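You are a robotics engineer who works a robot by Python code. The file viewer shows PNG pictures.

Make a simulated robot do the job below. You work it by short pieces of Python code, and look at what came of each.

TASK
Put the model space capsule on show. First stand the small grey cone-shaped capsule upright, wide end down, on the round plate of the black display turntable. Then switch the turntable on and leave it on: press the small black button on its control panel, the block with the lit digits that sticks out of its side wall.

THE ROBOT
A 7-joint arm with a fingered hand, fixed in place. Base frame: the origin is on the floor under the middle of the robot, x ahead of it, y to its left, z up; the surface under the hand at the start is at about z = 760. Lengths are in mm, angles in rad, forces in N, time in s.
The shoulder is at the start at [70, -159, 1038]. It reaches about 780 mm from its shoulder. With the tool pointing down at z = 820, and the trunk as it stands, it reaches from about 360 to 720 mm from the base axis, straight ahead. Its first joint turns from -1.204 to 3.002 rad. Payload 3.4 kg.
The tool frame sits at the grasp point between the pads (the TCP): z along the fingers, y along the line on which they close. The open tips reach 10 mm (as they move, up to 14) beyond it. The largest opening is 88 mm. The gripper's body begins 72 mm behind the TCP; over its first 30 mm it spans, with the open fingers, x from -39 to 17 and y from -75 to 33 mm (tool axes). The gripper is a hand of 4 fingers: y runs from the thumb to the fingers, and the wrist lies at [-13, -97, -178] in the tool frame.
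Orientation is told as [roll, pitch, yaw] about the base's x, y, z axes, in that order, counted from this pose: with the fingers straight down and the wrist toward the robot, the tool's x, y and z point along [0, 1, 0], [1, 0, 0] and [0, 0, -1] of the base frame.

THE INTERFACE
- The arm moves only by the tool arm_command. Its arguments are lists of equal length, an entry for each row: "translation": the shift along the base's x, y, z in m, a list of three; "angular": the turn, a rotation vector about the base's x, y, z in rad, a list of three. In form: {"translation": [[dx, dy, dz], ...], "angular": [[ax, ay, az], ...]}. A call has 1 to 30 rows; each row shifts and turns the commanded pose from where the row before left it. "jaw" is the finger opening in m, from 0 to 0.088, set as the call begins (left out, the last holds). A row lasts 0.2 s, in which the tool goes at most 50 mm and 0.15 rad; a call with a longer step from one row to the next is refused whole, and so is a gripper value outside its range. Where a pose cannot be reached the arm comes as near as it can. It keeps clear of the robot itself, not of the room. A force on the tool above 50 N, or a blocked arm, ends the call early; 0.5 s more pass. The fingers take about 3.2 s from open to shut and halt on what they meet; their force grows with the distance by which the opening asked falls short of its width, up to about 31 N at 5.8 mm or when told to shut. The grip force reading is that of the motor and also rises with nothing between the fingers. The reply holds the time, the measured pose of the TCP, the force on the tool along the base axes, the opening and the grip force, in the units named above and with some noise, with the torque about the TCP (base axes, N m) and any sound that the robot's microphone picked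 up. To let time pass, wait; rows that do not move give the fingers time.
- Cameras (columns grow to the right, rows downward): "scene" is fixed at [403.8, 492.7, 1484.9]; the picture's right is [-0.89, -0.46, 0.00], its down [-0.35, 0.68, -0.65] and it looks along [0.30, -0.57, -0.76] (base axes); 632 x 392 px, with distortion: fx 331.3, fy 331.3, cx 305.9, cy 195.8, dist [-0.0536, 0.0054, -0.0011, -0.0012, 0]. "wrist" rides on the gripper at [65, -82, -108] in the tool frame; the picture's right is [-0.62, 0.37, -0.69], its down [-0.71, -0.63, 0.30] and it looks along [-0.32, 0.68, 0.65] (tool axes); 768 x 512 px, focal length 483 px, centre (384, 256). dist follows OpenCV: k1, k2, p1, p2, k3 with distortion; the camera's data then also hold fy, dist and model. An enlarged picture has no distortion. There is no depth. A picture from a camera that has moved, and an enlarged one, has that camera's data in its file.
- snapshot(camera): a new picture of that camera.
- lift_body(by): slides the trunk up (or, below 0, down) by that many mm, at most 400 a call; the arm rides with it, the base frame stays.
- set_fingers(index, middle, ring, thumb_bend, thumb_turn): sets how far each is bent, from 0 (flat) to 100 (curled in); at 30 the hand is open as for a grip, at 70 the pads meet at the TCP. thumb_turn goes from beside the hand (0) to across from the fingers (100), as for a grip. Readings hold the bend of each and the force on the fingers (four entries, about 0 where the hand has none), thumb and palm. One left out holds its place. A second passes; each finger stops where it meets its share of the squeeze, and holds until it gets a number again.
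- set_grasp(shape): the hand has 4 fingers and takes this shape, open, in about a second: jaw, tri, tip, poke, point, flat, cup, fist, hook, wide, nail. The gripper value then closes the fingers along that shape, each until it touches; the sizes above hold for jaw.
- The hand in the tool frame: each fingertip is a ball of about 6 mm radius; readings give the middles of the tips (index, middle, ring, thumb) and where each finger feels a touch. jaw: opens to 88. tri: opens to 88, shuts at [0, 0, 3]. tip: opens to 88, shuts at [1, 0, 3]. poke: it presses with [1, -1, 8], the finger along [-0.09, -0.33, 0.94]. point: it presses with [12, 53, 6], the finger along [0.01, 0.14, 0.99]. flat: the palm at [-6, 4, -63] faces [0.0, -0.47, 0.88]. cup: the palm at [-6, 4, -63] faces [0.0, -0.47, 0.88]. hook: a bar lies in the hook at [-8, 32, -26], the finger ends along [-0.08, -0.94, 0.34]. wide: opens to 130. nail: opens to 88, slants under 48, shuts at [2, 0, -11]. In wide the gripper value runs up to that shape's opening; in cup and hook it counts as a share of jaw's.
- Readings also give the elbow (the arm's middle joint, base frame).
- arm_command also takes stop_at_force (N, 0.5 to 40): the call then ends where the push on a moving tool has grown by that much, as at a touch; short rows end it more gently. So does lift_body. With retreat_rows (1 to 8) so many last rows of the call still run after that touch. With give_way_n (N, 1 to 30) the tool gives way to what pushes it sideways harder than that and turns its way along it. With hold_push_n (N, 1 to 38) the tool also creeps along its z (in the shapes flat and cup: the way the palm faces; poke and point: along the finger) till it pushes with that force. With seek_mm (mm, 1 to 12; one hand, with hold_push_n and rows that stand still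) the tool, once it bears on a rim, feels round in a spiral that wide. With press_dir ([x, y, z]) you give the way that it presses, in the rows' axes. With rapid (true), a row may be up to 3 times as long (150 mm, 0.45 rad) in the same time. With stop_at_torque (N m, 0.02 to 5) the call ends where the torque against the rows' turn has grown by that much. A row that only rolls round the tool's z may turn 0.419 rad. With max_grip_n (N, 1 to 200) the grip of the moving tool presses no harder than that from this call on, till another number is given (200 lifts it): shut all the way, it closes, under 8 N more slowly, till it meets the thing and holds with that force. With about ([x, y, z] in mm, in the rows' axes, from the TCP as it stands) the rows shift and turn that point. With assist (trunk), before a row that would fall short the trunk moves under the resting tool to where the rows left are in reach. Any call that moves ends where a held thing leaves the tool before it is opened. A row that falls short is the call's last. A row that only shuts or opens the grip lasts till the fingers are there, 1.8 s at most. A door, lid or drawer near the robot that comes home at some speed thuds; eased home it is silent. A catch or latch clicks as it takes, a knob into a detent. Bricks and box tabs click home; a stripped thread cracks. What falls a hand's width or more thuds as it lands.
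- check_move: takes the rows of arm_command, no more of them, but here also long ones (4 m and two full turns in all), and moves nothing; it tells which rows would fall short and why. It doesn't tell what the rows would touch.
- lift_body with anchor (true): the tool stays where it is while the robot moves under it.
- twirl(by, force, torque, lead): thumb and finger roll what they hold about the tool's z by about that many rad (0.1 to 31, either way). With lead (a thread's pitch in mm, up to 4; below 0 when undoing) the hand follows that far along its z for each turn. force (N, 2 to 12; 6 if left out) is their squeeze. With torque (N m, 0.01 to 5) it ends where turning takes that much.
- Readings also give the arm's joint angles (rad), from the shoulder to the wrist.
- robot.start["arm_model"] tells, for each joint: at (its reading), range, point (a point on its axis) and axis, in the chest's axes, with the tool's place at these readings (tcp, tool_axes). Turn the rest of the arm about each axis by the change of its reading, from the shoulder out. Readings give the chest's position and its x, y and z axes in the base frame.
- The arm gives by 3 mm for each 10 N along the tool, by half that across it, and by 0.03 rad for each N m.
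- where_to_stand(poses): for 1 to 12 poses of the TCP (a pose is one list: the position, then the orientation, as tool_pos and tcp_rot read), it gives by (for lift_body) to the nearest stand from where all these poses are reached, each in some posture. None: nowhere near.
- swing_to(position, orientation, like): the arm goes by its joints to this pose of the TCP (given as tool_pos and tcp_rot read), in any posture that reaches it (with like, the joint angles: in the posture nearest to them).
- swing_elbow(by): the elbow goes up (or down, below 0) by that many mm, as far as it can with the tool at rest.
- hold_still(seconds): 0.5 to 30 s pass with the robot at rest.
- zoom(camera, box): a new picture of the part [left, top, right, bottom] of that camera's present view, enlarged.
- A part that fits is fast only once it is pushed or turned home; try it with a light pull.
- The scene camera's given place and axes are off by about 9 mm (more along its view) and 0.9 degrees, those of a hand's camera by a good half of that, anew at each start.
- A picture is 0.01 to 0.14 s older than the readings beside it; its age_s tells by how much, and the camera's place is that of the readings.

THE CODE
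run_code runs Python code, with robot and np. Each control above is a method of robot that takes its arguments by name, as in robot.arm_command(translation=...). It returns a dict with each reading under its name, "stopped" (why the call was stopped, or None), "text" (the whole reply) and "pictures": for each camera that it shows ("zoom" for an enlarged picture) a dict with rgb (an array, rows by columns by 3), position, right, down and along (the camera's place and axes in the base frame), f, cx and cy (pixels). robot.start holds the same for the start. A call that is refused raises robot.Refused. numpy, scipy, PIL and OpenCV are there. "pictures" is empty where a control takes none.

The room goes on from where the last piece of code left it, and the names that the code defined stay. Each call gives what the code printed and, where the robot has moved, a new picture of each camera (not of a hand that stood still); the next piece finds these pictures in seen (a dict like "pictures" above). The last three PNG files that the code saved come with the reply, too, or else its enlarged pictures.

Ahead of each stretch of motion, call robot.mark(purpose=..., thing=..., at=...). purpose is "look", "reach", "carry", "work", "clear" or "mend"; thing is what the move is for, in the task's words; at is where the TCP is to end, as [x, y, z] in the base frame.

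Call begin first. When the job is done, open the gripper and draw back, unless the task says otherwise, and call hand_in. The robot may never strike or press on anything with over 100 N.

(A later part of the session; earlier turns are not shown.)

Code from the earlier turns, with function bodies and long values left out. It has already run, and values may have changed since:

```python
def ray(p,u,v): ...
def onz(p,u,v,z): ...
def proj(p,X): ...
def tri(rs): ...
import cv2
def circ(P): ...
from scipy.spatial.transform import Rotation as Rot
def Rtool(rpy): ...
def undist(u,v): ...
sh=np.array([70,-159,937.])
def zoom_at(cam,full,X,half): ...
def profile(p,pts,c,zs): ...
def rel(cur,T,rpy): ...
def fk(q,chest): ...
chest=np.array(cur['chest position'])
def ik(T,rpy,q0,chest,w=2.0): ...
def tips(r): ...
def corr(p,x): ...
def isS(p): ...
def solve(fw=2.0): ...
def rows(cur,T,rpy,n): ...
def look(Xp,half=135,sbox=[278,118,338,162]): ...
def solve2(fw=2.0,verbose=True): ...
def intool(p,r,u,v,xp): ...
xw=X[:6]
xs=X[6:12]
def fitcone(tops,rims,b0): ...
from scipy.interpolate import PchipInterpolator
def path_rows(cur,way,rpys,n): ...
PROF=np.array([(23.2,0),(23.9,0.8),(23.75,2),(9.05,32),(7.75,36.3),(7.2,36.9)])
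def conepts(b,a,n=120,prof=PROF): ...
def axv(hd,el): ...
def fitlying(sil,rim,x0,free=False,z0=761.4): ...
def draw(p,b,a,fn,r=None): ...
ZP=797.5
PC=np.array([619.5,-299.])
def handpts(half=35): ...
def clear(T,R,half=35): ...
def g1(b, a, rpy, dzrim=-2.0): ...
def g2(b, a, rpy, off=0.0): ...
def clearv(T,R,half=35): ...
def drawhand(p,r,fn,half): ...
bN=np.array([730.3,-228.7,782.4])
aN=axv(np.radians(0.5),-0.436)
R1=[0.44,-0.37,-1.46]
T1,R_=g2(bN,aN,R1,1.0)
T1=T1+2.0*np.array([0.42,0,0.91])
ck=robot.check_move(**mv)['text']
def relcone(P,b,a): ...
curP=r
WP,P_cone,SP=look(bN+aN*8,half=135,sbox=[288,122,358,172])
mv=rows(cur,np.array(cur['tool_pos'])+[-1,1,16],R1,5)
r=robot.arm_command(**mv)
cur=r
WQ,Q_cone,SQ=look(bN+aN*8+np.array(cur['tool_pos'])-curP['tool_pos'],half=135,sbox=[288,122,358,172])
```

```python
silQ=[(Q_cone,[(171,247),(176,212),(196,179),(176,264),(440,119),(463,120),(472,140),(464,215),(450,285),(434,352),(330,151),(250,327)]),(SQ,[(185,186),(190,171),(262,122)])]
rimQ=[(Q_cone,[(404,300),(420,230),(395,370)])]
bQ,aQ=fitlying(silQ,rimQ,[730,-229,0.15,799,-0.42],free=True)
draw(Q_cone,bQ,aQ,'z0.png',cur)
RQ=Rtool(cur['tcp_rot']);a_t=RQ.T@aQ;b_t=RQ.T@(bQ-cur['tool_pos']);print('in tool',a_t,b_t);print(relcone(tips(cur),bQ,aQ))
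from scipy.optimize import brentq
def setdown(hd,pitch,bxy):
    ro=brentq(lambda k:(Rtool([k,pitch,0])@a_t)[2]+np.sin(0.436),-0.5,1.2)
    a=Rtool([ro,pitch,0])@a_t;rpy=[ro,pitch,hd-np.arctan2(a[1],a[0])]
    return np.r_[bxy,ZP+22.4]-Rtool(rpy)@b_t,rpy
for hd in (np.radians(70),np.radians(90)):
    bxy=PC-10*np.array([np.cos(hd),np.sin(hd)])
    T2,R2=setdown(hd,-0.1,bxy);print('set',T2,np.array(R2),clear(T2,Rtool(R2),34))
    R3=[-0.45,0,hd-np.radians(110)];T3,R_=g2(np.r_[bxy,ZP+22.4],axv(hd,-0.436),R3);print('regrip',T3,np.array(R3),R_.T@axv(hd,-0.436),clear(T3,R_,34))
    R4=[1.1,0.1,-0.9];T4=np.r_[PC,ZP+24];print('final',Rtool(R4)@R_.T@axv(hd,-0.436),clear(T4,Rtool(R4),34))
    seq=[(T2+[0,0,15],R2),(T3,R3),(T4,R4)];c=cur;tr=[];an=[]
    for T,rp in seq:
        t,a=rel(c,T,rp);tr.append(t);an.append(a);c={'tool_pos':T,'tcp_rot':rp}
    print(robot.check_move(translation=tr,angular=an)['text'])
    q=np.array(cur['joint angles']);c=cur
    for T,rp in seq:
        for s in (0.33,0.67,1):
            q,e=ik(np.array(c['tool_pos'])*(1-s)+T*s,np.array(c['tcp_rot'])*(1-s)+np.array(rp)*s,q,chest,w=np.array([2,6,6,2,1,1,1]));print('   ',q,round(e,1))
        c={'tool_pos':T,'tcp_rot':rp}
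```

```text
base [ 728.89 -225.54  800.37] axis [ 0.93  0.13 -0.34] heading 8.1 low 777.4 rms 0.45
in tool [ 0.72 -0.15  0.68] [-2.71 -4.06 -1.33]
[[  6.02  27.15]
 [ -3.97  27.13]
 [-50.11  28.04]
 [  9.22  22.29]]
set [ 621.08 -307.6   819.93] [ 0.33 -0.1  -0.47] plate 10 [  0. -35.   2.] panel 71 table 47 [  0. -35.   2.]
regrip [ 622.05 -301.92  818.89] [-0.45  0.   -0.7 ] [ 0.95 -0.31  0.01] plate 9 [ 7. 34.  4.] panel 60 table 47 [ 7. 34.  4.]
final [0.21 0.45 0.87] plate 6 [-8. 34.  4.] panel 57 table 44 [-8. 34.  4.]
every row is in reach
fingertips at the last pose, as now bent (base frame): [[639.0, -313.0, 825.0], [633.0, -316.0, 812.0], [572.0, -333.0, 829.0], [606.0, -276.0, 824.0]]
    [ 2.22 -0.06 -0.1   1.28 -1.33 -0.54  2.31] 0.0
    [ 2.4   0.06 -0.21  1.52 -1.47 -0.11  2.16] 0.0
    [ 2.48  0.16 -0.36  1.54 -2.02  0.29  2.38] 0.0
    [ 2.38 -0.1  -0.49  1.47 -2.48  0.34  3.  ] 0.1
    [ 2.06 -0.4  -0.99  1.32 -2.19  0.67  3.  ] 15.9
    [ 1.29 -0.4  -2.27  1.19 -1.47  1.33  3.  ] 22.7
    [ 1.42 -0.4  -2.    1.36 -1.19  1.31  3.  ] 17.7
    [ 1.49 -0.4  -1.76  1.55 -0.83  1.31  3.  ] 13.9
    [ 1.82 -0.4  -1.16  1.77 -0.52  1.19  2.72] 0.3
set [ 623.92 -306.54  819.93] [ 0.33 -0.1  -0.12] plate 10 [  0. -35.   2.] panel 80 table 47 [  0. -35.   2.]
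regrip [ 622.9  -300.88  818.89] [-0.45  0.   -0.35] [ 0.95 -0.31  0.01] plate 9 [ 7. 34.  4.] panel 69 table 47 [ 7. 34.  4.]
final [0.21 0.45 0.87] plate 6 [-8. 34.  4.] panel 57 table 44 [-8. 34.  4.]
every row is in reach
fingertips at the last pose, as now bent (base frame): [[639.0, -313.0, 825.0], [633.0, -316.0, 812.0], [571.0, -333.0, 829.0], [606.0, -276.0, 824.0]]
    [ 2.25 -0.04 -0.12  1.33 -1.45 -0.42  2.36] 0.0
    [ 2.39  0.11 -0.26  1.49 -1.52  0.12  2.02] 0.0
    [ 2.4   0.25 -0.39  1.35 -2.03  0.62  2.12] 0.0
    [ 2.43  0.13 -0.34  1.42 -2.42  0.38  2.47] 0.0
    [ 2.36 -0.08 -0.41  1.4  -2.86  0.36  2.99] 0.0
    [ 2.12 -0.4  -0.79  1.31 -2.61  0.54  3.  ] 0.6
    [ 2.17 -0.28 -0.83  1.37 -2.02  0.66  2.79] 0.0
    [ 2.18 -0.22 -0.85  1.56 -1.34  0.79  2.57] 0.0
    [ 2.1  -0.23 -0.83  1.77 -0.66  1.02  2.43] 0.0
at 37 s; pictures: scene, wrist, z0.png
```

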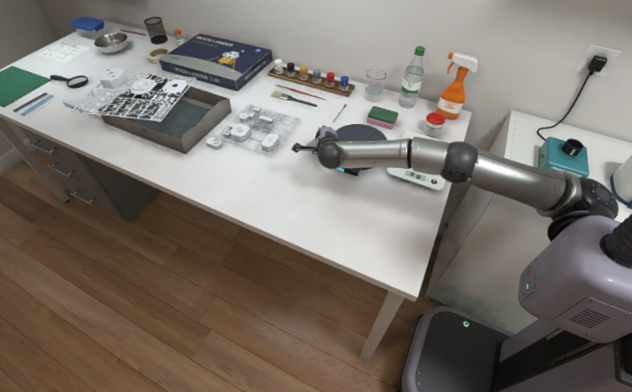

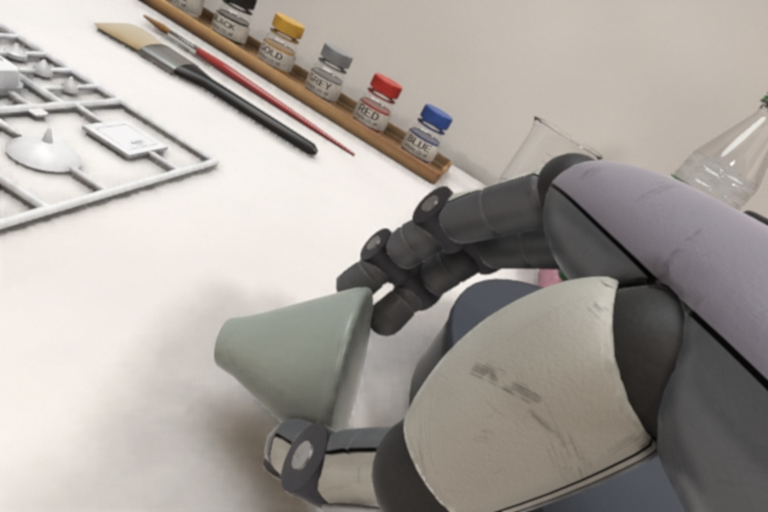

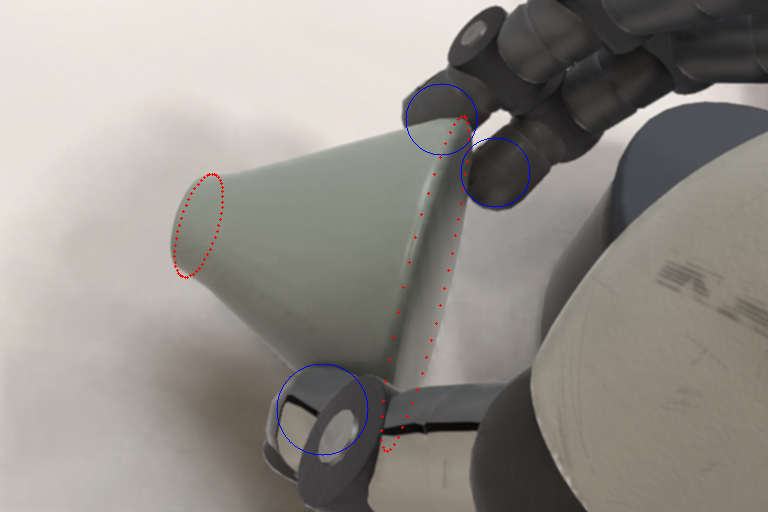

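```python
def simq(seq,c,n=12,show=4):
    q=np.array(c['joint angles'])
    for T,rp in seq:
        for i in range(1,n+1):
            s=i/n
            q,e=ik(np.array(c['tool_pos'])*(1-s)+T*s,np.array(c['tcp_rot'])*(1-s)+np.array(rp)*s,q,chest)
            if i%show==0: print('   ',q,round(e,1),fk(q,chest)[2][3].round())
        c={'tool_pos':T,'tcp_rot':rp};print()
for hdd,y4 in ((60,-0.9),(75,-0.9),(75,-1.3)):
    hd=np.radians(hdd);bxy=PC-10*np.array([np.cos(hd),np.sin(hd)])
    T2,R2=setdown(hd,-0.15,bxy)
    R3=[-0.45,0,hd-np.radians(108)];T3,R_=g2(np.r_[bxy,ZP+22.4],axv(hd,-0.436),R3)
    R4=[1.1,0.1,y4];T4=np.r_[PC,ZP+24]
    print(hdd,np.array(R2),np.array(R3),R4);simq([(T2,R2),(T3,R3),(T4,R4)],cur)
```

```text
60 [ 0.34 -0.15 -0.63] [-0.45  0.   -0.84] [1.1, 0.1, -0.9]
    [ 2.2  -0.08 -0.1   1.26 -1.32 -0.59  2.35] 0.0 [ 313. -139. 1078.]
    [ 2.37  0.   -0.21  1.53 -1.67 -0.21  2.48] 0.0 [ 285. -165. 1119.]
    [ 2.52  0.26 -0.2   1.63 -2.04 -0.02  2.39] 0.0 [ 250. -235. 1139.]

    [ 2.25 -0.31 -0.71  1.5  -2.14  0.4   3.  ] 0.0 [ 296.  -89. 1090.]
    [ 1.97 -0.4  -1.12  1.31 -2.04  0.73  3.  ] 44.2 [ 322.  -72. 1029.]
    [ 1.28 -0.4  -2.29  1.26 -1.47  1.38  3.  ] 52.6 [330. -68. 879.]

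    [ 1.52 -0.4  -1.86  1.35 -1.29  1.24  3.  ] 37.7 [338. -74. 932.]
    [ 2.14 -0.34 -0.92  1.62 -1.3   0.74  2.74] 0.0 [ 309.  -86. 1068.]
    [ 2.12 -0.21 -0.8   1.77 -0.66  1.    2.41] 0.0 [ 317. -119. 1065.]

75 [ 0.34 -0.15 -0.36] [-0.45  0.   -0.58] [1.1, 0.1, -0.9]
    [ 2.22 -0.08 -0.13  1.31 -1.39 -0.48  2.38] 0.0 [ 310. -140. 1084.]
    [ 2.41  0.2  -0.1   1.54 -2.07 -0.2   2.56] 0.0 [ 275. -216. 1121.]
    [ 2.51  0.43 -0.14  1.54 -2.33  0.15  2.35] 0.0 [ 242. -278. 1125.]

    [ 2.4  -0.03 -0.43  1.5  -2.3   0.27  2.67] 0.0 [ 279. -161. 1126.]
    [ 2.17 -0.35 -0.77  1.37 -2.38  0.51  3.  ] 0.0 [ 304.  -80. 1074.]
    [ 1.3  -0.4  -2.26  1.16 -1.45  1.3   2.98] 0.1 [331. -69. 883.]

    [ 1.38 -0.4  -2.07  1.36 -1.14  1.35  3.  ] 0.0 [335. -72. 901.]
    [ 1.45 -0.4  -1.83  1.57 -0.78  1.36  3.  ] 7.0 [337. -74. 911.]
    [ 1.83 -0.4  -1.16  1.77 -0.52  1.19  2.71] 0.1 [332. -73. 994.]

75 [ 0.34 -0.15 -0.36] [-0.45  0.   -0.58] [1.1, 0.1, -1.3]
    [ 2.22 -0.08 -0.13  1.31 -1.39 -0.48  2.38] 0.0 [ 310. -140. 1084.]
    [ 2.41  0.2  -0.1   1.54 -2.07 -0.2   2.56] 0.0 [ 275. -216. 1121.]
    [ 2.51  0.43 -0.14  1.54 -2.33  0.15  2.35] 0.0 [ 242. -278. 1125.]

    [ 2.4  -0.03 -0.43  1.5  -2.3   0.27  2.67] 0.0 [ 279. -161. 1126.]
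    [ 2.17 -0.35 -0.77  1.37 -2.38  0.51  3.  ] 0.0 [ 304.  -80. 1074.]
    [ 1.3  -0.4  -2.26  1.16 -1.45  1.3   2.98] 0.1 [331. -69. 883.]

    [ 1.47 -0.4  -1.93  1.36 -1.24  1.28  3.  ] 29.0 [338. -73. 921.]
    [ 2.19 -0.38 -0.85  1.65 -1.41  0.55  2.96] 0.0 [ 300.  -75. 1077.]
    [ 2.19 -0.4  -0.68  1.89 -0.25  0.6   2.35] 0.0 [ 298.  -65. 1074.]
at 37 s; pictures: none, as the robot has not moved
```

```python
for hdd,y4 in ((75,-0.7),(90,-0.7),(100,-0.5)):
    hd=np.radians(hdd);bxy=PC-10*np.array([np.cos(hd),np.sin(hd)])
    T2,R2=setdown(hd,0.0,bxy)
    R3=[-0.45,0,hd-np.radians(108)];T3,R_=g2(np.r_[bxy,ZP+22.4],axv(hd,-0.436),R3)
    R4=[1.1,0.1,y4];T4=np.r_[PC,ZP+24]
    seq=[(np.array([726,-232,835.]),[0.42,-0.28,-1.35]),(np.array([700,-255,842.]),[0.3,-0.02,-0.9]),(np.array([665,-282,840.]),[0.3,0,R2[2]-0.1]),(T2,R2),(T3,R3),(T4,R4)]
    print(hdd,np.array(R2),np.array(R3),R4);simq(seq,cur,n=12,show=6)
    c=cur;tr=[];an=[]
    for T,rp in seq:
        t,a=rel(c,T,rp);tr.append(t);an.append(a);c={'tool_pos':T,'tcp_rot':rp}
    print(robot.check_move(translation=tr,angular=an)['text'])
```

```text
75 [ 0.32  0.   -0.43] [-0.45  0.   -0.58] [1.1, 0.1, -0.7]
    [ 1.95 -0.11 -0.01  0.74 -1.12 -0.98  2.16] 0.0 [ 339. -128. 1014.]
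    [ 2.04 -0.07  0.02  0.84 -1.11 -0.92  2.11] 0.0 [ 332. -137. 1038.]

    [ 2.18  0.08  0.11  1.03 -1.11 -0.73  1.88] 0.0 [ 315. -178. 1074.]
    [ 2.22  0.29  0.27  1.04 -1.04 -0.71  1.46] 0.0 [ 303. -229. 1078.]

    [ 2.28  0.43  0.31  1.16 -1.06 -0.62  1.25] 0.0 [ 283. -266. 1086.]
    [ 2.31  0.59  0.4   1.23 -1.06 -0.59  0.97] 0.0 [ 264. -304. 1078.]

    [ 2.37  0.68  0.37  1.34 -1.09 -0.54  0.92] 0.0 [ 246. -326. 1079.]
    [ 2.42  0.78  0.34  1.43 -1.12 -0.51  0.86] 0.0 [ 227. -347. 1075.]

    [ 2.39  0.46  0.23  1.36 -1.21 -0.71  1.02] 0.0 [ 263. -277. 1104.]
    [ 2.24  0.22  0.2   1.16 -1.2  -1.    0.97] 0.0 [ 302. -213. 1087.]

    [ 2.46  0.64  0.23  1.46 -1.15 -0.52  1.19] 0.0 [ 236. -319. 1097.]
    [ 2.46  1.03  0.22  1.65 -1.11  0.09  1.33] 0.0 [ 186. -394. 1036.]

every row is in reach
fingertips at the last pose, as now bent (base frame): [[641.0, -309.0, 825.0], [636.0, -313.0, 812.0], [579.0, -342.0, 829.0], [602.0, -279.0, 824.0]]
90 [ 0.32  0.   -0.17] [-0.45  0.   -0.31] [1.1, 0.1, -0.7]
    [ 1.95 -0.11 -0.01  0.74 -1.12 -0.98  2.16] 0.0 [ 339. -128. 1014.]
    [ 2.04 -0.07  0.02  0.84 -1.11 -0.92  2.11] 0.0 [ 332. -137. 1038.]

    [ 2.18  0.08  0.11  1.03 -1.11 -0.73  1.88] 0.0 [ 315. -178. 1074.]
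    [ 2.22  0.29  0.27  1.04 -1.04 -0.71  1.46] 0.0 [ 303. -229. 1078.]

    [ 2.26  0.51  0.4   1.15 -1.05 -0.6   1.05] 0.0 [ 280. -284. 1076.]
    [ 2.19  0.72  0.63  1.12 -0.95 -0.67  0.5 ] 0.0 [ 264. -329. 1048.]

    [ 2.23  0.82  0.62  1.22 -0.96 -0.65  0.43] 0.0 [ 246. -350. 1043.]
    [ 2.25  0.91  0.62  1.29 -0.97 -0.64  0.35] 0.0 [ 228. -369. 1035.]

    [ 2.38  0.62  0.36  1.37 -1.26 -0.67  0.71] 0.0 [ 251. -313. 1087.]
    [ 2.33  0.33  0.26  1.33 -1.38 -0.84  0.88] 0.0 [ 283. -243. 1100.]

    [ 2.41  0.76  0.37  1.42 -1.16 -0.58  0.98] 0.0 [ 231. -343. 1076.]
    [ 2.45  1.04  0.24  1.65 -1.05  0.08  1.25] 0.0 [ 185. -396. 1033.]

every row is in reach
fingertips at the last pose, as now bent (base frame): [[641.0, -309.0, 825.0], [636.0, -313.0, 812.0], [579.0, -342.0, 829.0], [601.0, -279.0, 824.0]]
100 [0.32 0.   0.  ] [-0.45  0.   -0.14] [1.1, 0.1, -0.5]
    [ 1.95 -0.11 -0.01  0.74 -1.12 -0.98  2.16] 0.0 [ 339. -128. 1014.]
    [ 2.04 -0.07  0.02  0.84 -1.11 -0.92  2.11] 0.0 [ 332. -137. 1038.]

    [ 2.18  0.08  0.11  1.03 -1.11 -0.73  1.88] 0.0 [ 315. -178. 1074.]
    [ 2.22  0.29  0.27  1.04 -1.04 -0.71  1.46] 0.0 [ 303. -229. 1078.]

    [ 2.23  0.56  0.46  1.13 -1.02 -0.61  0.9 ] 0.0 [ 278. -294. 1068.]
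    [ 2.09  0.75  0.78  1.01 -0.84 -0.76  0.18] 0.0 [ 269. -334. 1028.]

    [ 2.11  0.84  0.79  1.1  -0.85 -0.76  0.11] 0.0 [ 253. -353. 1023.]
    [ 2.12  0.93  0.8   1.17 -0.85 -0.76  0.03] 0.0 [ 237. -370. 1016.]

    [ 2.33  0.73  0.49  1.35 -1.25 -0.68  0.46] 0.0 [ 245. -334. 1069.]
    [ 2.36  0.44  0.31  1.41 -1.5  -0.77  0.79] 0.0 [ 270. -269. 1100.]

    [ 2.31  0.87  0.56  1.35 -1.09 -0.65  0.64] 0.0 [ 229. -362. 1048.]
    [ 1.97  1.26  0.94  1.47 -0.6  -0.3   0.45] 0.0 [ 176. -417.  964.]

every row is in reach
fingertips at the last pose, as now bent (base frame): [[643.0, -304.0, 825.0], [638.0, -309.0, 812.0], [589.0, -349.0, 829.0], [598.0, -283.0, 824.0]]
at 37 s; pictures: scene, wrist
```

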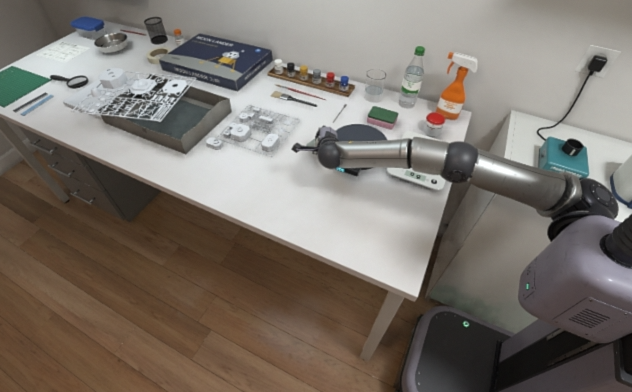

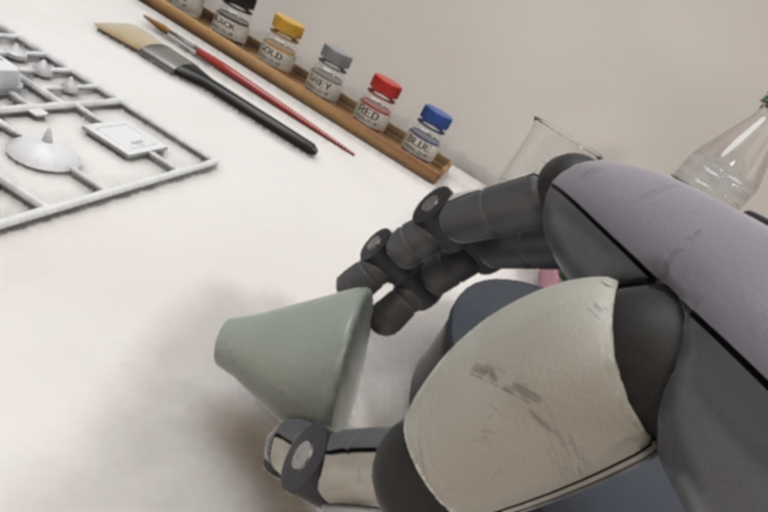

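```python
hd=np.radians(75);bxy=PC-10*np.array([np.cos(hd),np.sin(hd)])
T2,R2=setdown(hd,0.0,bxy);print(T2,R2)
mv,Pp=path_rows(cur,[[727,-232,833],[700,-255,841],[662,-284,838],T2+[0,0,7]],[[0.42,-0.28,-1.35],[0.32,-0.05,-0.92],[0.31,0,-0.56],R2],18)
print(np.linalg.norm(mv['angular'],axis=1).max())
ck=robot.check_move(**mv)['text'];print(ck)
if ck.startswith('every'):
    robot.mark(purpose='carry',thing='small grey cone-shaped capsule',at=list(T2))
    r=robot.arm_command(**mv);print(r['text']);cur=r;curR=r
    WR,R_cone,SR=look(np.array(cur['tool_pos'])+Rtool(cur['tcp_rot'])@(b_t+8*a_t),half=135,sbox=[335,122,385,160])
```

```text
[ 621.85 -307.65  819.48] [0.31828513746107445, 0.0, np.float64(-0.4326600692081275)]
0.19733106076168092
every row is in reach
fingertips at the last pose, as now bent (base frame): [[646.0, -309.0, 826.0], [640.0, -322.0, 822.0], [603.0, -340.0, 874.0], [599.0, -294.0, 824.0]]
Traceback (most recent call last):
  File "code38", line 8, in <module>
    r=robot.arm_command(**mv);print(r['text']);cur=r;curR=r
Refused: row 7 steps farther than a row can; nothing moved
at 37 s; pictures: scene, wrist
```

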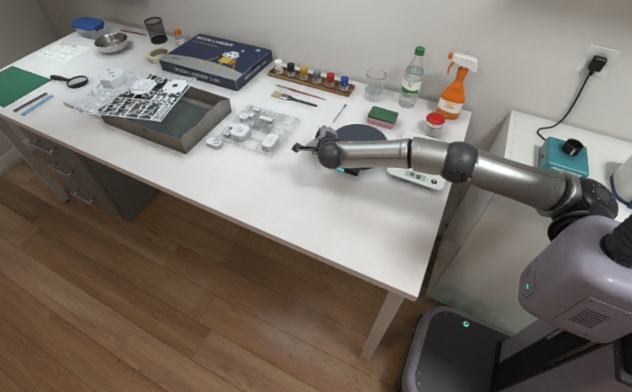

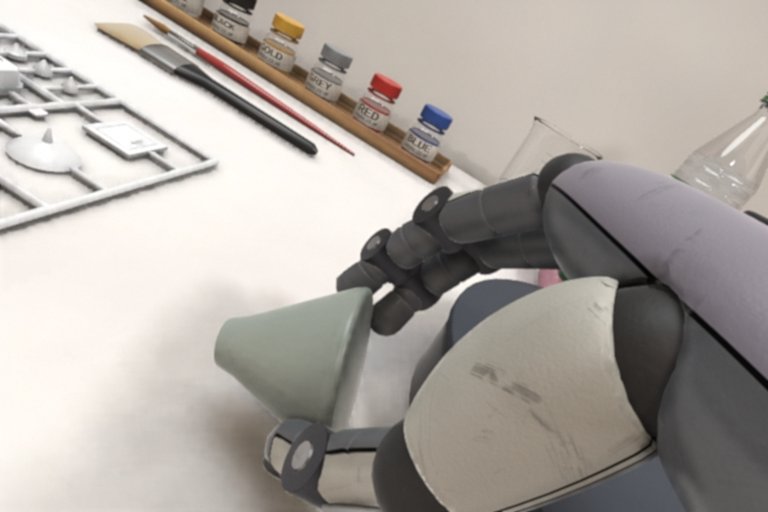

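```python
def path_rows(cur,way,rpys,n,k=200):
    Pn=np.array([cur['tool_pos']]+list(way),float);E=np.array([cur['tcp_rot']]+list(rpys),float)
    u=np.r_[0,np.cumsum(np.linalg.norm(np.c_[np.diff(Pn,axis=0),k*np.diff(E,axis=0)],axis=1))];u/=u[-1]
    s=np.linspace(0,1,n+1);s=3*s**2-2*s**3
    Pp=PchipInterpolator(u,Pn)(s);Ee=PchipInterpolator(u,E)(s);Rr=Rot.from_euler('xyz',Ee)
    return dict(translation=(np.diff(Pp,axis=0)/1000).tolist(),angular=[list((Rr[i+1]*Rr[i].inv()).as_rotvec()) for i in range(n)]),np.c_[Pp,Ee]
mv,Pp=path_rows(cur,[[727,-232,833],[700,-255,841],[662,-284,838],T2+[0,0,7]],[[0.42,-0.28,-1.35],[0.32,-0.05,-0.92],[0.31,0,-0.56],R2],20)
print(np.linalg.norm(mv['angular'],axis=1).max())
ck=robot.check_move(**mv)['text'];print(ck)
if ck.startswith('every'):
    robot.mark(purpose='carry',thing='small grey cone-shaped capsule',at=list(T2))
    r=robot.arm_command(**mv);print(r['text']);cur=r;curR=r
    WR,R_cone,SR=look(np.array(cur['tool_pos'])+Rtool(cur['tcp_rot'])@(b_t+8*a_t),half=135,sbox=[335,122,385,160])
```

```text
0.10430870694850103
every row is in reach
fingertips at the last pose, as now bent (base frame): [[646.0, -309.0, 826.0], [640.0, -322.0, 821.0], [603.0, -340.0, 873.0], [598.0, -295.0, 824.0]]
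t: 41.1
tool_pos: [621.5, -307.2, 826.3]
tcp_rot: [0.315, 0.002, -0.439]
force: [0.8, -0.1, -0.1]
ft_torque: [0.01, 0.0, 0.01]
finger_gap: 35.7
finger_force: 3.9
shape: tri
bend: [55.0, 55.0, 100.0, 53.0, 100.0]
finger forces: [3.0, 1.8, 0.0, 0.0, 4.0, 0.0]
fingertips: [[7.1, 21.6, 3.0], [-7.0, 22.6, 3.4], [-20.8, -3.7, -53.0], [-0.5, -28.2, 2.5]]
touch: [[6.8, 17.8, 2.2], [-4.3, 19.9, 8.1], -, [-0.4, -22.7, 2.4]]
joint angles: [2.435, 0.775, 0.351, 1.429, -1.136, -0.536, 0.874]
elbow: [223.7, -345.4, 1079.5]
joints allow a turn about the tool's z of: [1.571, -1.396]
trunk travel left (down, up): [-560.0, 280.0]
chest position: [1.1, -1.1, 937.0]
chest axes: [[1.0, 0.0, -0.0007], [0.0, 1.0, 0.0016], [0.0007, -0.0016, 1.0]]
at 41 s; pictures: scene, wrist, z0.png, z1.png
```

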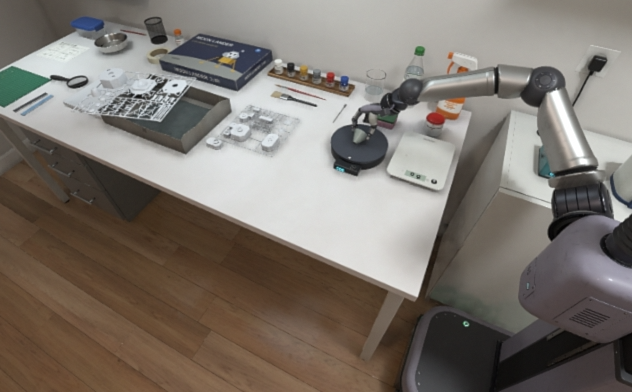

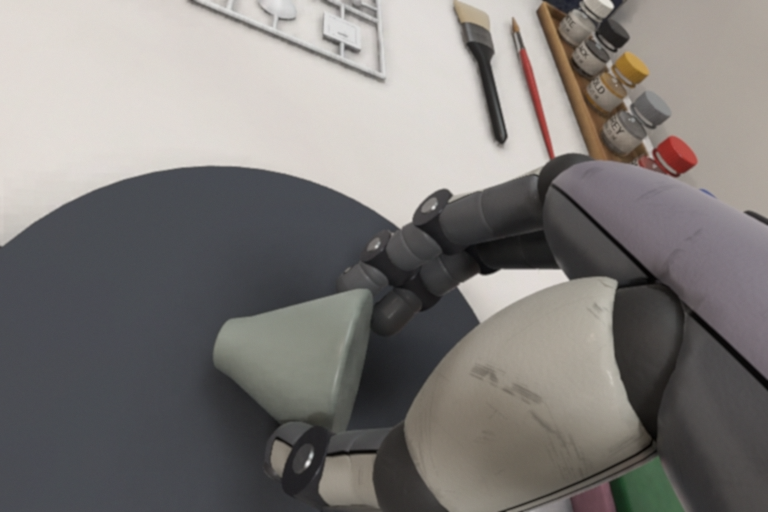

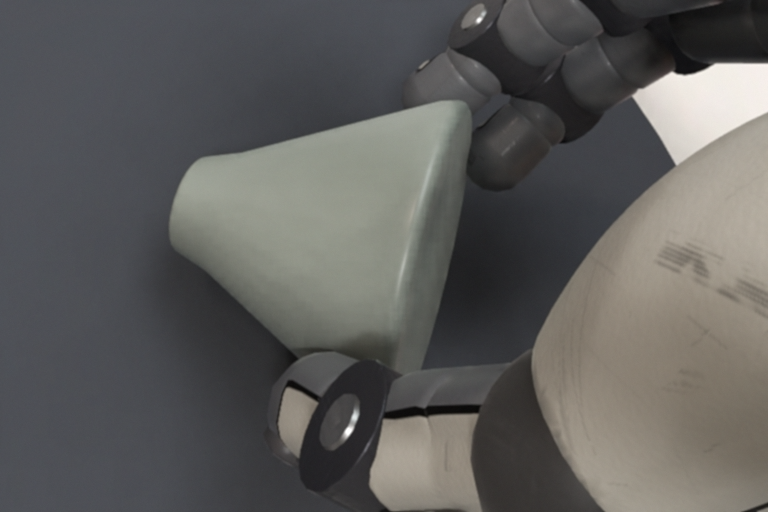

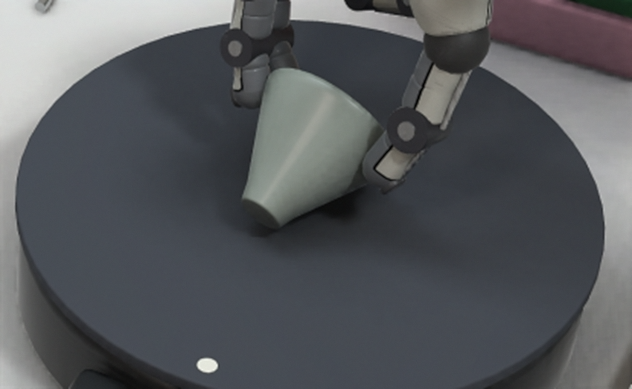

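```python
robot.mark(purpose='mend',thing='small grey cone-shaped capsule',at=list(T2))
dz=[1.5,1.5,1.2,1,0.8,0.8,0.8,0.8,0.8]
r=robot.arm_command(translation=[[0,0,-k/1000] for k in dz],angular=[[0,0,0]]*len(dz),stop_at_force=1.5);print(r['text']);cur=r;curS=r
WS,S_cone,SS=look(np.array(cur['tool_pos'])+Rtool(cur['tcp_rot'])@(b_t+8*a_t),half=135,sbox=[335,122,385,160])
```

```text
t: 42.7
tool_pos: [621.9, -307.1, 822.6]
tcp_rot: [0.315, 0.002, -0.439]
force: [1.4, 0.3, 0.1]
ft_torque: [0.03, -0.02, 0.05]
finger_gap: 35.8
finger_force: 4.1
shape: tri
bend: [55.0, 55.0, 100.0, 53.0, 100.0]
finger forces: [3.1, 2.1, 0.0, 0.0, 4.1, 0.0]
fingertips: [[7.1, 21.6, 3.0], [-7.0, 22.6, 3.4], [-20.8, -3.7, -53.0], [-0.3, -28.1, 1.2]]
touch: [[6.7, 18.4, 1.9], [-3.9, 19.3, 6.7], -, [-0.4, -22.6, 2.1]]
joint angles: [2.429, 0.771, 0.344, 1.433, -1.138, -0.524, 0.88]
elbow: [228.9, -351.9, 1077.9]
joints allow a turn about the tool's z of: [1.571, -1.396]
trunk travel left (down, up): [-560.0, 280.0]
chest position: [1.0, -1.0, 937.0]
chest axes: [[1.0, 0.0, -0.0006], [0.0, 1.0, 0.0015], [0.0006, -0.0015, 1.0]]
stopped in row 6: the force on the tool changed by as much as was asked; the commanded pose now lies on the row's line, as far along as the tool got
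at 43 s; pictures: scene, wrist, z0.png, z1.png
```

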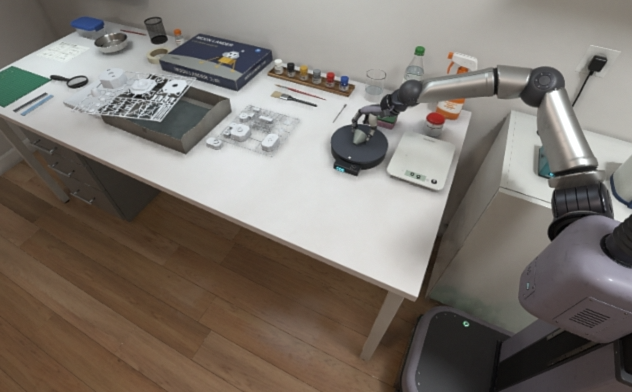

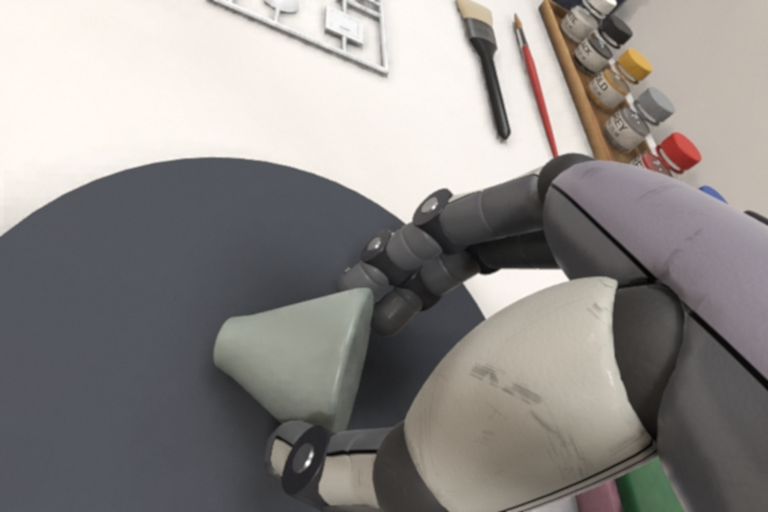

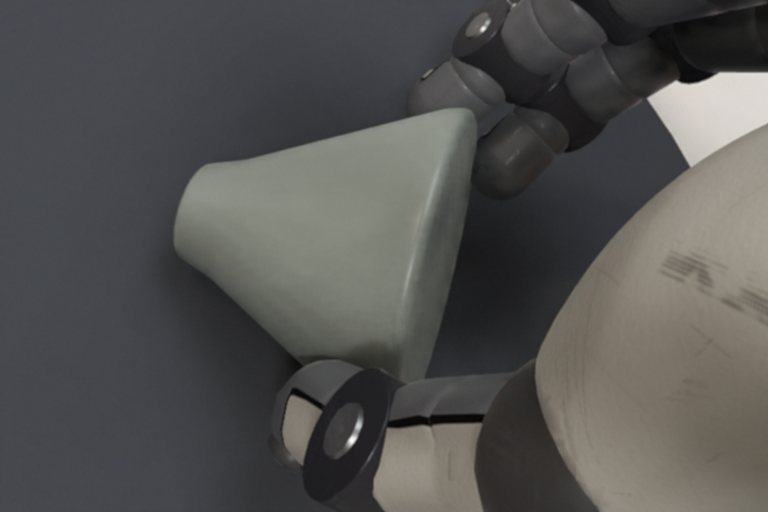

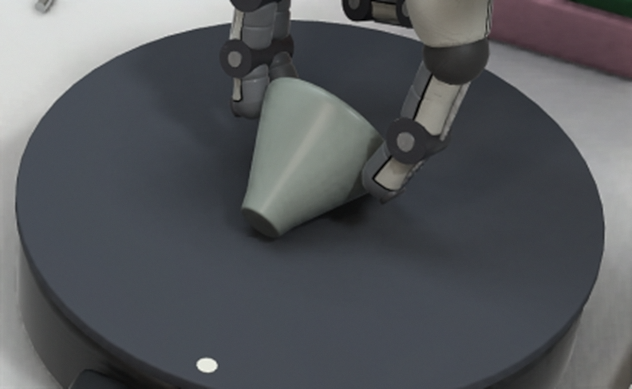

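```python
silS=[(S_cone,[(174,240),(182,195),(205,163),(179,257),(450,108),(470,111),(477,130),(468,205),(450,290),(430,365),(340,135),(250,317)]),(SS,[(241,213),(252,228),(272,238),(283,77),(310,81),(345,102),(372,127),(256,140),(325,214)])]
bS,aS=fitlying(silS,[(S_cone,[(412,290),(428,220),(404,360)])],[617,-308,1.3,823,-0.42],free=True)
draw(S_cone,bS,aS,'z0.png',cur);draw(SS,bS,aS,'z1.png',cur)
q=corr(WS,xw)
for z in (797,799,801):
    print(z,circ(np.array([onz(q,u,v,z) for u,v in [(0,235),(50,203),(130,167),(210,157),(290,167),(360,193),(400,218),(467,288),(485,316)]])),circ(np.array([onz(corr(SS,xs),u,v,z) for u,v in [(15,200),(290,20),(605,235),(100,58),(520,92),(575,313),(50,283)]])))
r=robot.hold_still(seconds=0.5);print(r['mean force'])
```

```text
base [ 618.69 -309.39  820.35] axis [ 0.24  0.88 -0.41] heading 75.0 low 797.8 rms 0.54
797 (array([ 619.8, -299.8]), np.float64(91.4), np.float64(0.3)) (array([ 621.5, -301.6]), np.float64(90.2), np.float64(0.96))
799 (array([ 619.1, -299.2]), np.float64(90.1), np.float64(0.29)) (array([ 620.9, -299.3]), np.float64(90.0), np.float64(0.95))
801 (array([ 618.3, -298.6]), np.float64(88.8), np.float64(0.29)) (array([ 620.2, -297. ]), np.float64(89.7), np.float64(0.95))
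[0.09, 0.17, 0.56]
at 43 s; pictures: scene, wrist, z0.png, z1.png
```

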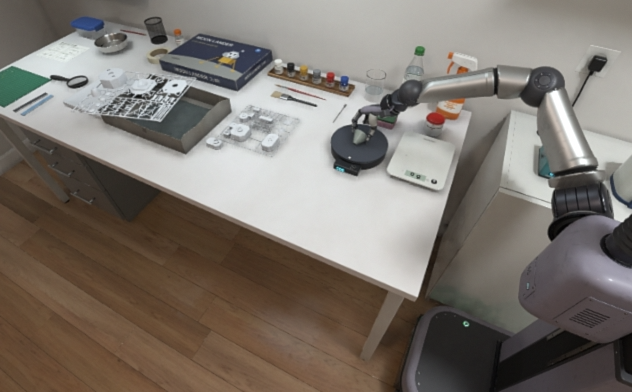

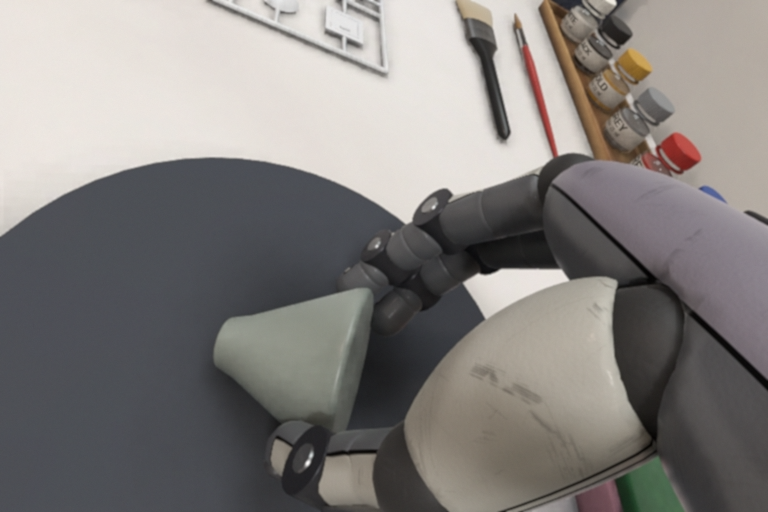

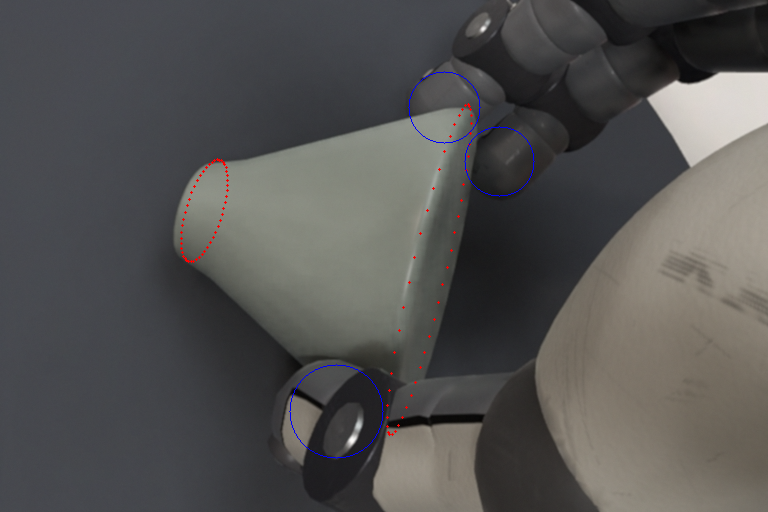

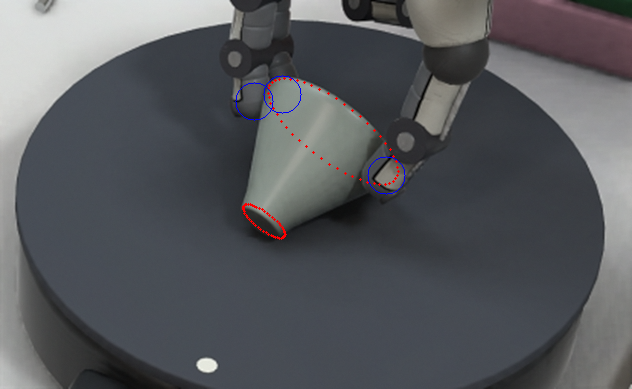

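```python
ZP=798.;PC=np.array([620.,-299.5])
robot.mark(purpose='mend',thing='small grey cone-shaped capsule',at=list(cur['tool_pos']))
r=robot.arm_command(translation=[[0,0,0]],angular=[[0,0,0]],jaw=0.062);print(r['text']);cur=r;curT=r
WT,T_cone,ST=look(bS+8*aS,half=135,sbox=[335,122,385,160])
zz=robot.zoom(camera='scene',box=[338,102,400,148])['pictures']['zoom'];drawhand(zz,cur,'z2.png',37)
```

```text
t: 44.6
tool_pos: [622.0, -307.0, 822.5]
tcp_rot: [0.315, 0.002, -0.439]
force: [-0.3, -0.9, 0.7]
mean force: [0.08, 0.28, -0.01]
ft_torque: [-0.01, 0.02, -0.02]
finger_gap: 62.5
finger_force: 0.1
shape: tri
bend: [42.0, 42.0, 95.0, 42.0, 99.0]
finger forces: [0.0, 0.0, 0.0, 0.0, 0.0, 0.0]
fingertips: [[8.6, 36.5, 4.6], [-7.4, 37.8, 3.1], [-21.9, -6.0, -47.6], [0.1, -38.1, 2.9]]
joint angles: [2.429, 0.771, 0.344, 1.433, -1.138, -0.524, 0.88]
elbow: [228.9, -351.9, 1077.9]
joints allow a turn about the tool's z of: [1.571, -1.396]
trunk travel left (down, up): [-560.0, 280.0]
chest position: [1.0, -1.1, 937.0]
chest axes: [[1.0, 0.0, -0.0007], [0.0, 1.0, 0.0016], [0.0007, -0.0016, 1.0]]
at 45 s; pictures: scene, wrist, z0.png, z1.png, z2.png
```

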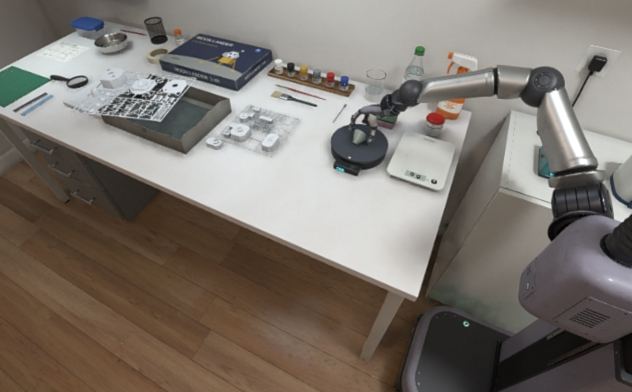

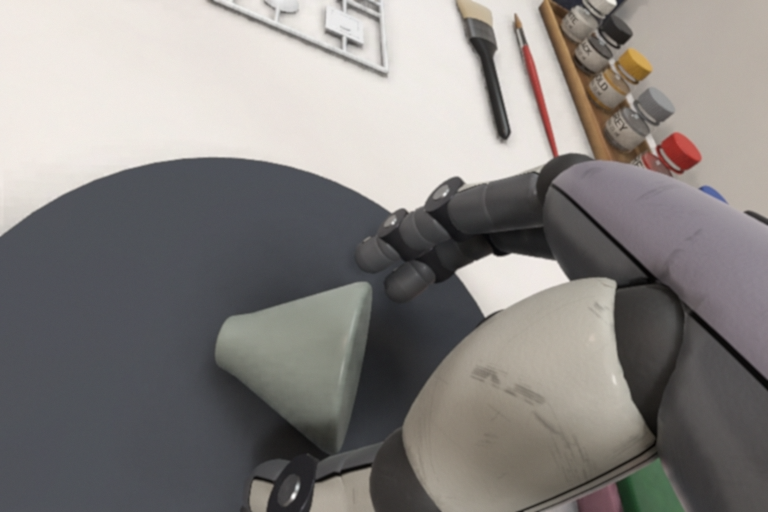

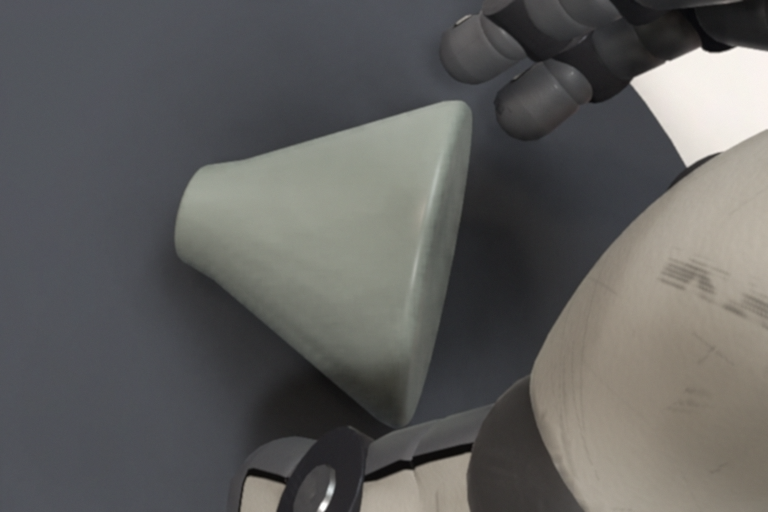

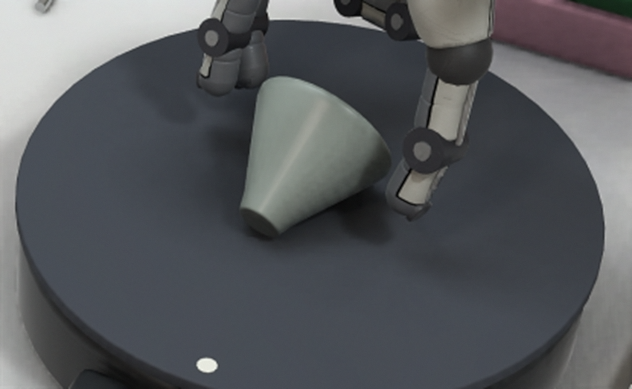

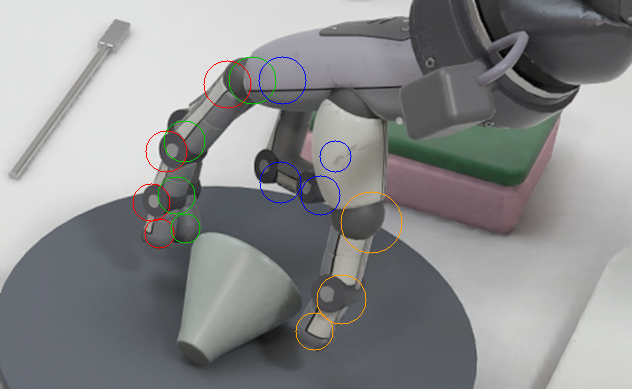

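```python
silT=[(T_cone,[(174,240),(182,197),(205,165),(180,259),(445,100),(465,102),(472,122),(463,200),(443,295),(422,385),(402,426),(385,421),(340,131),(290,343)]),(ST,[(240,212),(251,228),(271,238),(280,76),(310,81),(345,101),(375,128),(391,160),(385,178),(253,135),(325,210)])]
bT,aT=fitlying(silT,[],[617,-308,1.3,823,-0.42],free=True)
bT,aT=fitlying(silT,[],[617,-308,1.3],z0=ZP)
hd=np.arctan2(aT[1],aT[0])
R3=[-0.65,0,hd-np.radians(106)];T3,R_=g2(bT,aT,R3,0.0);a_t=R_.T@aT;b_t=R_.T@(bT-T3);print(T3,R3,a_t,b_t,clear(T3,R_,37))
def conedist(P,b,a):
    hr=relcone(P,b,a);poly=np.array([[0,-1]]+[[h,r_] for r_,h in PROF]+[[36.9,-1]],np.float32)
    return np.array([-cv2.pointPolygonTest(poly[:,None],(float(h),float(r_)),True) for h,r_ in hr])
mv,Pp=path_rows(cur,[T3],[R3],12)
H=handpts(37)
for k in Pp[::2]:
    d=conedist(k[:3]+H[:,:3]@Rtool(k[3:]).T,bT,aT)-H[:,3];print(k,d.min().round(1),H[d.argmin()])
print(np.linalg.norm(mv['angular'],axis=1).max(),robot.check_move(**mv)['text'])
for R4 in ([1.05,0.03,-0.8],[1.1,0.05,-0.9]):
    R=Rtool(R4);low=conepts(R@b_t,R@a_t)[:,2].min();T4=np.r_[PC,ZP-low]
    print(R4,T4,'tilt',np.degrees(np.arccos((R@a_t)[2])),clear(T4,R,37));simq([(T3,R3),(T4,R4)],cur,12,4)
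```

```text
base [ 620.45 -309.48  820.72] axis [ 0.2   0.89 -0.41] heading 77.2 low 798.2 rms 0.45
base [ 620.6  -309.67  820.37] axis [ 0.2   0.88 -0.42] heading 77.3 low 798.0 rms 0.51
[ 625.26 -303.03  819.73] [-0.65, 0, np.float64(-0.5010175897114428)] [ 0.95 -0.25 -0.19] [-6.8  -0.89  4.37] plate 9 [ 7. 37.  4.] panel 63 table 47 [ 7. 37.  4.]
[ 622.   -307.    822.5     0.32    0.     -0.44] 8.3 [  0.  -38.    2.5   7. ]
[ 622.24 -306.71  822.29    0.24    0.     -0.44] 8.3 [  0.  -38.    2.5   7. ]
[ 622.84 -305.97  821.78    0.06    0.     -0.46] 8.4 [  0.  -38.    2.5   7. ]
[ 623.63 -305.02  821.11   -0.17    0.     -0.47] 8.4 [  0.  -38.    2.5   7. ]
[ 624.41 -304.06  820.45   -0.4     0.     -0.48] 8.5 [  0.  -38.    2.5   7. ]
[ 625.02 -303.33  819.93   -0.58    0.     -0.5 ] 8.5 [  0.  -38.    2.5   7. ]
[ 625.26 -303.03  819.73   -0.65    0.     -0.5 ] 7.9 [-21.5    4.5  -29.5    7.75]
0.11974789307168837 every row is in reach
fingertips at the last pose, as now bent (base frame): [[660.0, -318.0, 812.0], [654.0, -328.0, 822.0], [626.0, -291.0, 870.0], [591.0, -287.0, 818.0]]
[1.05, 0.03, -0.8] [ 620.   -299.5   814.83] tilt 22.26667927161966 plate 1 [-8. 37.  4.] panel 53 table 39 [-8. 37.  4.]
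    [ 2.4   0.53  0.27  1.37 -1.21 -0.68  0.96] 0.0 [ 256. -293. 1099.]
    [ 2.31  0.33  0.23  1.26 -1.25 -0.87  0.95] 0.0 [ 286. -241. 1098.]
    [ 2.18  0.15  0.19  1.1  -1.27 -1.08  0.88] 0.0 [ 314. -194. 1073.]

    [ 2.36  0.42  0.24  1.31 -1.2  -0.78  1.1 ] 0.0 [ 272. -265. 1101.]
    [ 2.5   0.64  0.13  1.55 -1.26 -0.32  1.45] 0.0 [ 228. -322. 1103.]
    [ 2.48  0.55 -0.18  1.73 -0.84  0.48  1.51] 0.0 [ 238. -307. 1106.]

[1.1, 0.05, -0.9] [ 620.   -299.5   813.65] tilt 19.288974301565176 plate -0 [-8. 37.  4.] panel 50 table 38 [-8. 37.  4.]
    [ 2.4   0.53  0.27  1.37 -1.21 -0.68  0.96] 0.0 [ 256. -293. 1099.]
    [ 2.31  0.33  0.23  1.26 -1.25 -0.87  0.95] 0.0 [ 286. -241. 1098.]
    [ 2.18  0.15  0.19  1.1  -1.27 -1.08  0.88] 0.0 [ 314. -194. 1073.]

    [ 2.35  0.42  0.24  1.31 -1.18 -0.79  1.12] 0.0 [ 273. -265. 1100.]
    [ 2.51  0.58  0.07  1.58 -1.28 -0.27  1.6 ] 0.0 [ 231. -309. 1111.]
    [ 2.44  0.38 -0.27  1.78 -0.65  0.62  1.59] 0.0 [ 257. -269. 1115.]
at 45 s; pictures: scene, wrist
```

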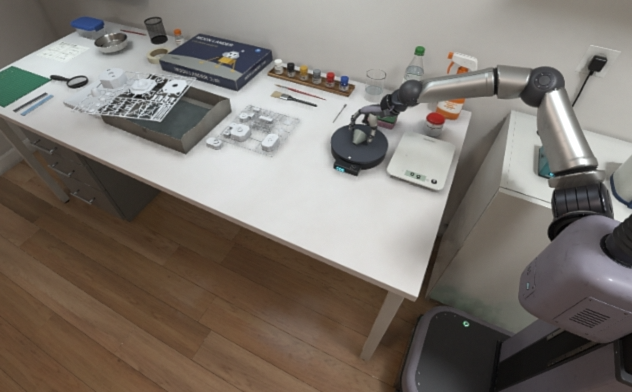

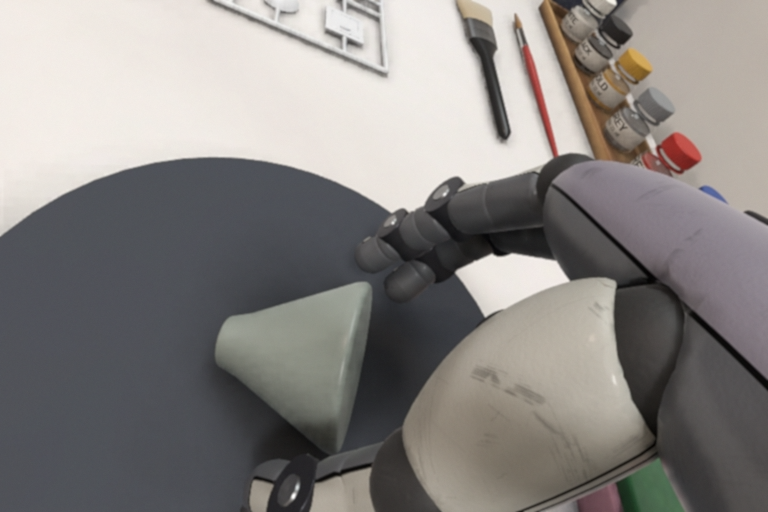

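```python
robot.mark(purpose='mend',thing='small grey cone-shaped capsule',at=list(T3))
r=robot.arm_command(**mv);print(r['text']);cur=r;curU=r
WU,U_cone,SU=look(bT+8*aT,half=135,sbox=[335,122,385,160])
draw(U_cone,bT,aT,'z0.png',cur);print(relcone(tips(cur),bT,aT))
```

```text
t: 47.5
tool_pos: [627.5, -303.3, 819.7]
tcp_rot: [-0.647, 0.006, -0.501]
force: [-0.6, -0.3, 0.7]
ft_torque: [0.02, -0.02, 0.0]
finger_gap: 63.0
finger_force: 0.0
shape: tri
bend: [42.0, 42.0, 95.0, 42.0, 99.0]
finger forces: [0.0, 0.0, 0.0, 0.0, 0.1, 0.1]
fingertips: [[8.6, 36.5, 4.6], [-7.4, 37.8, 3.1], [-20.7, -6.1, -46.0], [0.1, -38.1, 2.9]]
joint angles: [2.182, 0.147, 0.188, 1.091, -1.258, -1.077, 0.869]
elbow: [312.1, -193.4, 1075.4]
joints allow a turn about the tool's z of: [0.873, -1.222]
trunk travel left (down, up): [-560.0, 280.0]
chest position: [1.3, -0.6, 937.0]
chest axes: [[1.0, 0.0, -0.001], [0.0, 1.0, 0.001], [0.001, -0.001, 1.0]]
[[ 5.59 42.28]
 [-9.67 39.67]
 [-2.3  52.58]
 [16.26 32.09]]
at 48 s; pictures: scene, wrist, z1.png, z0.png
```

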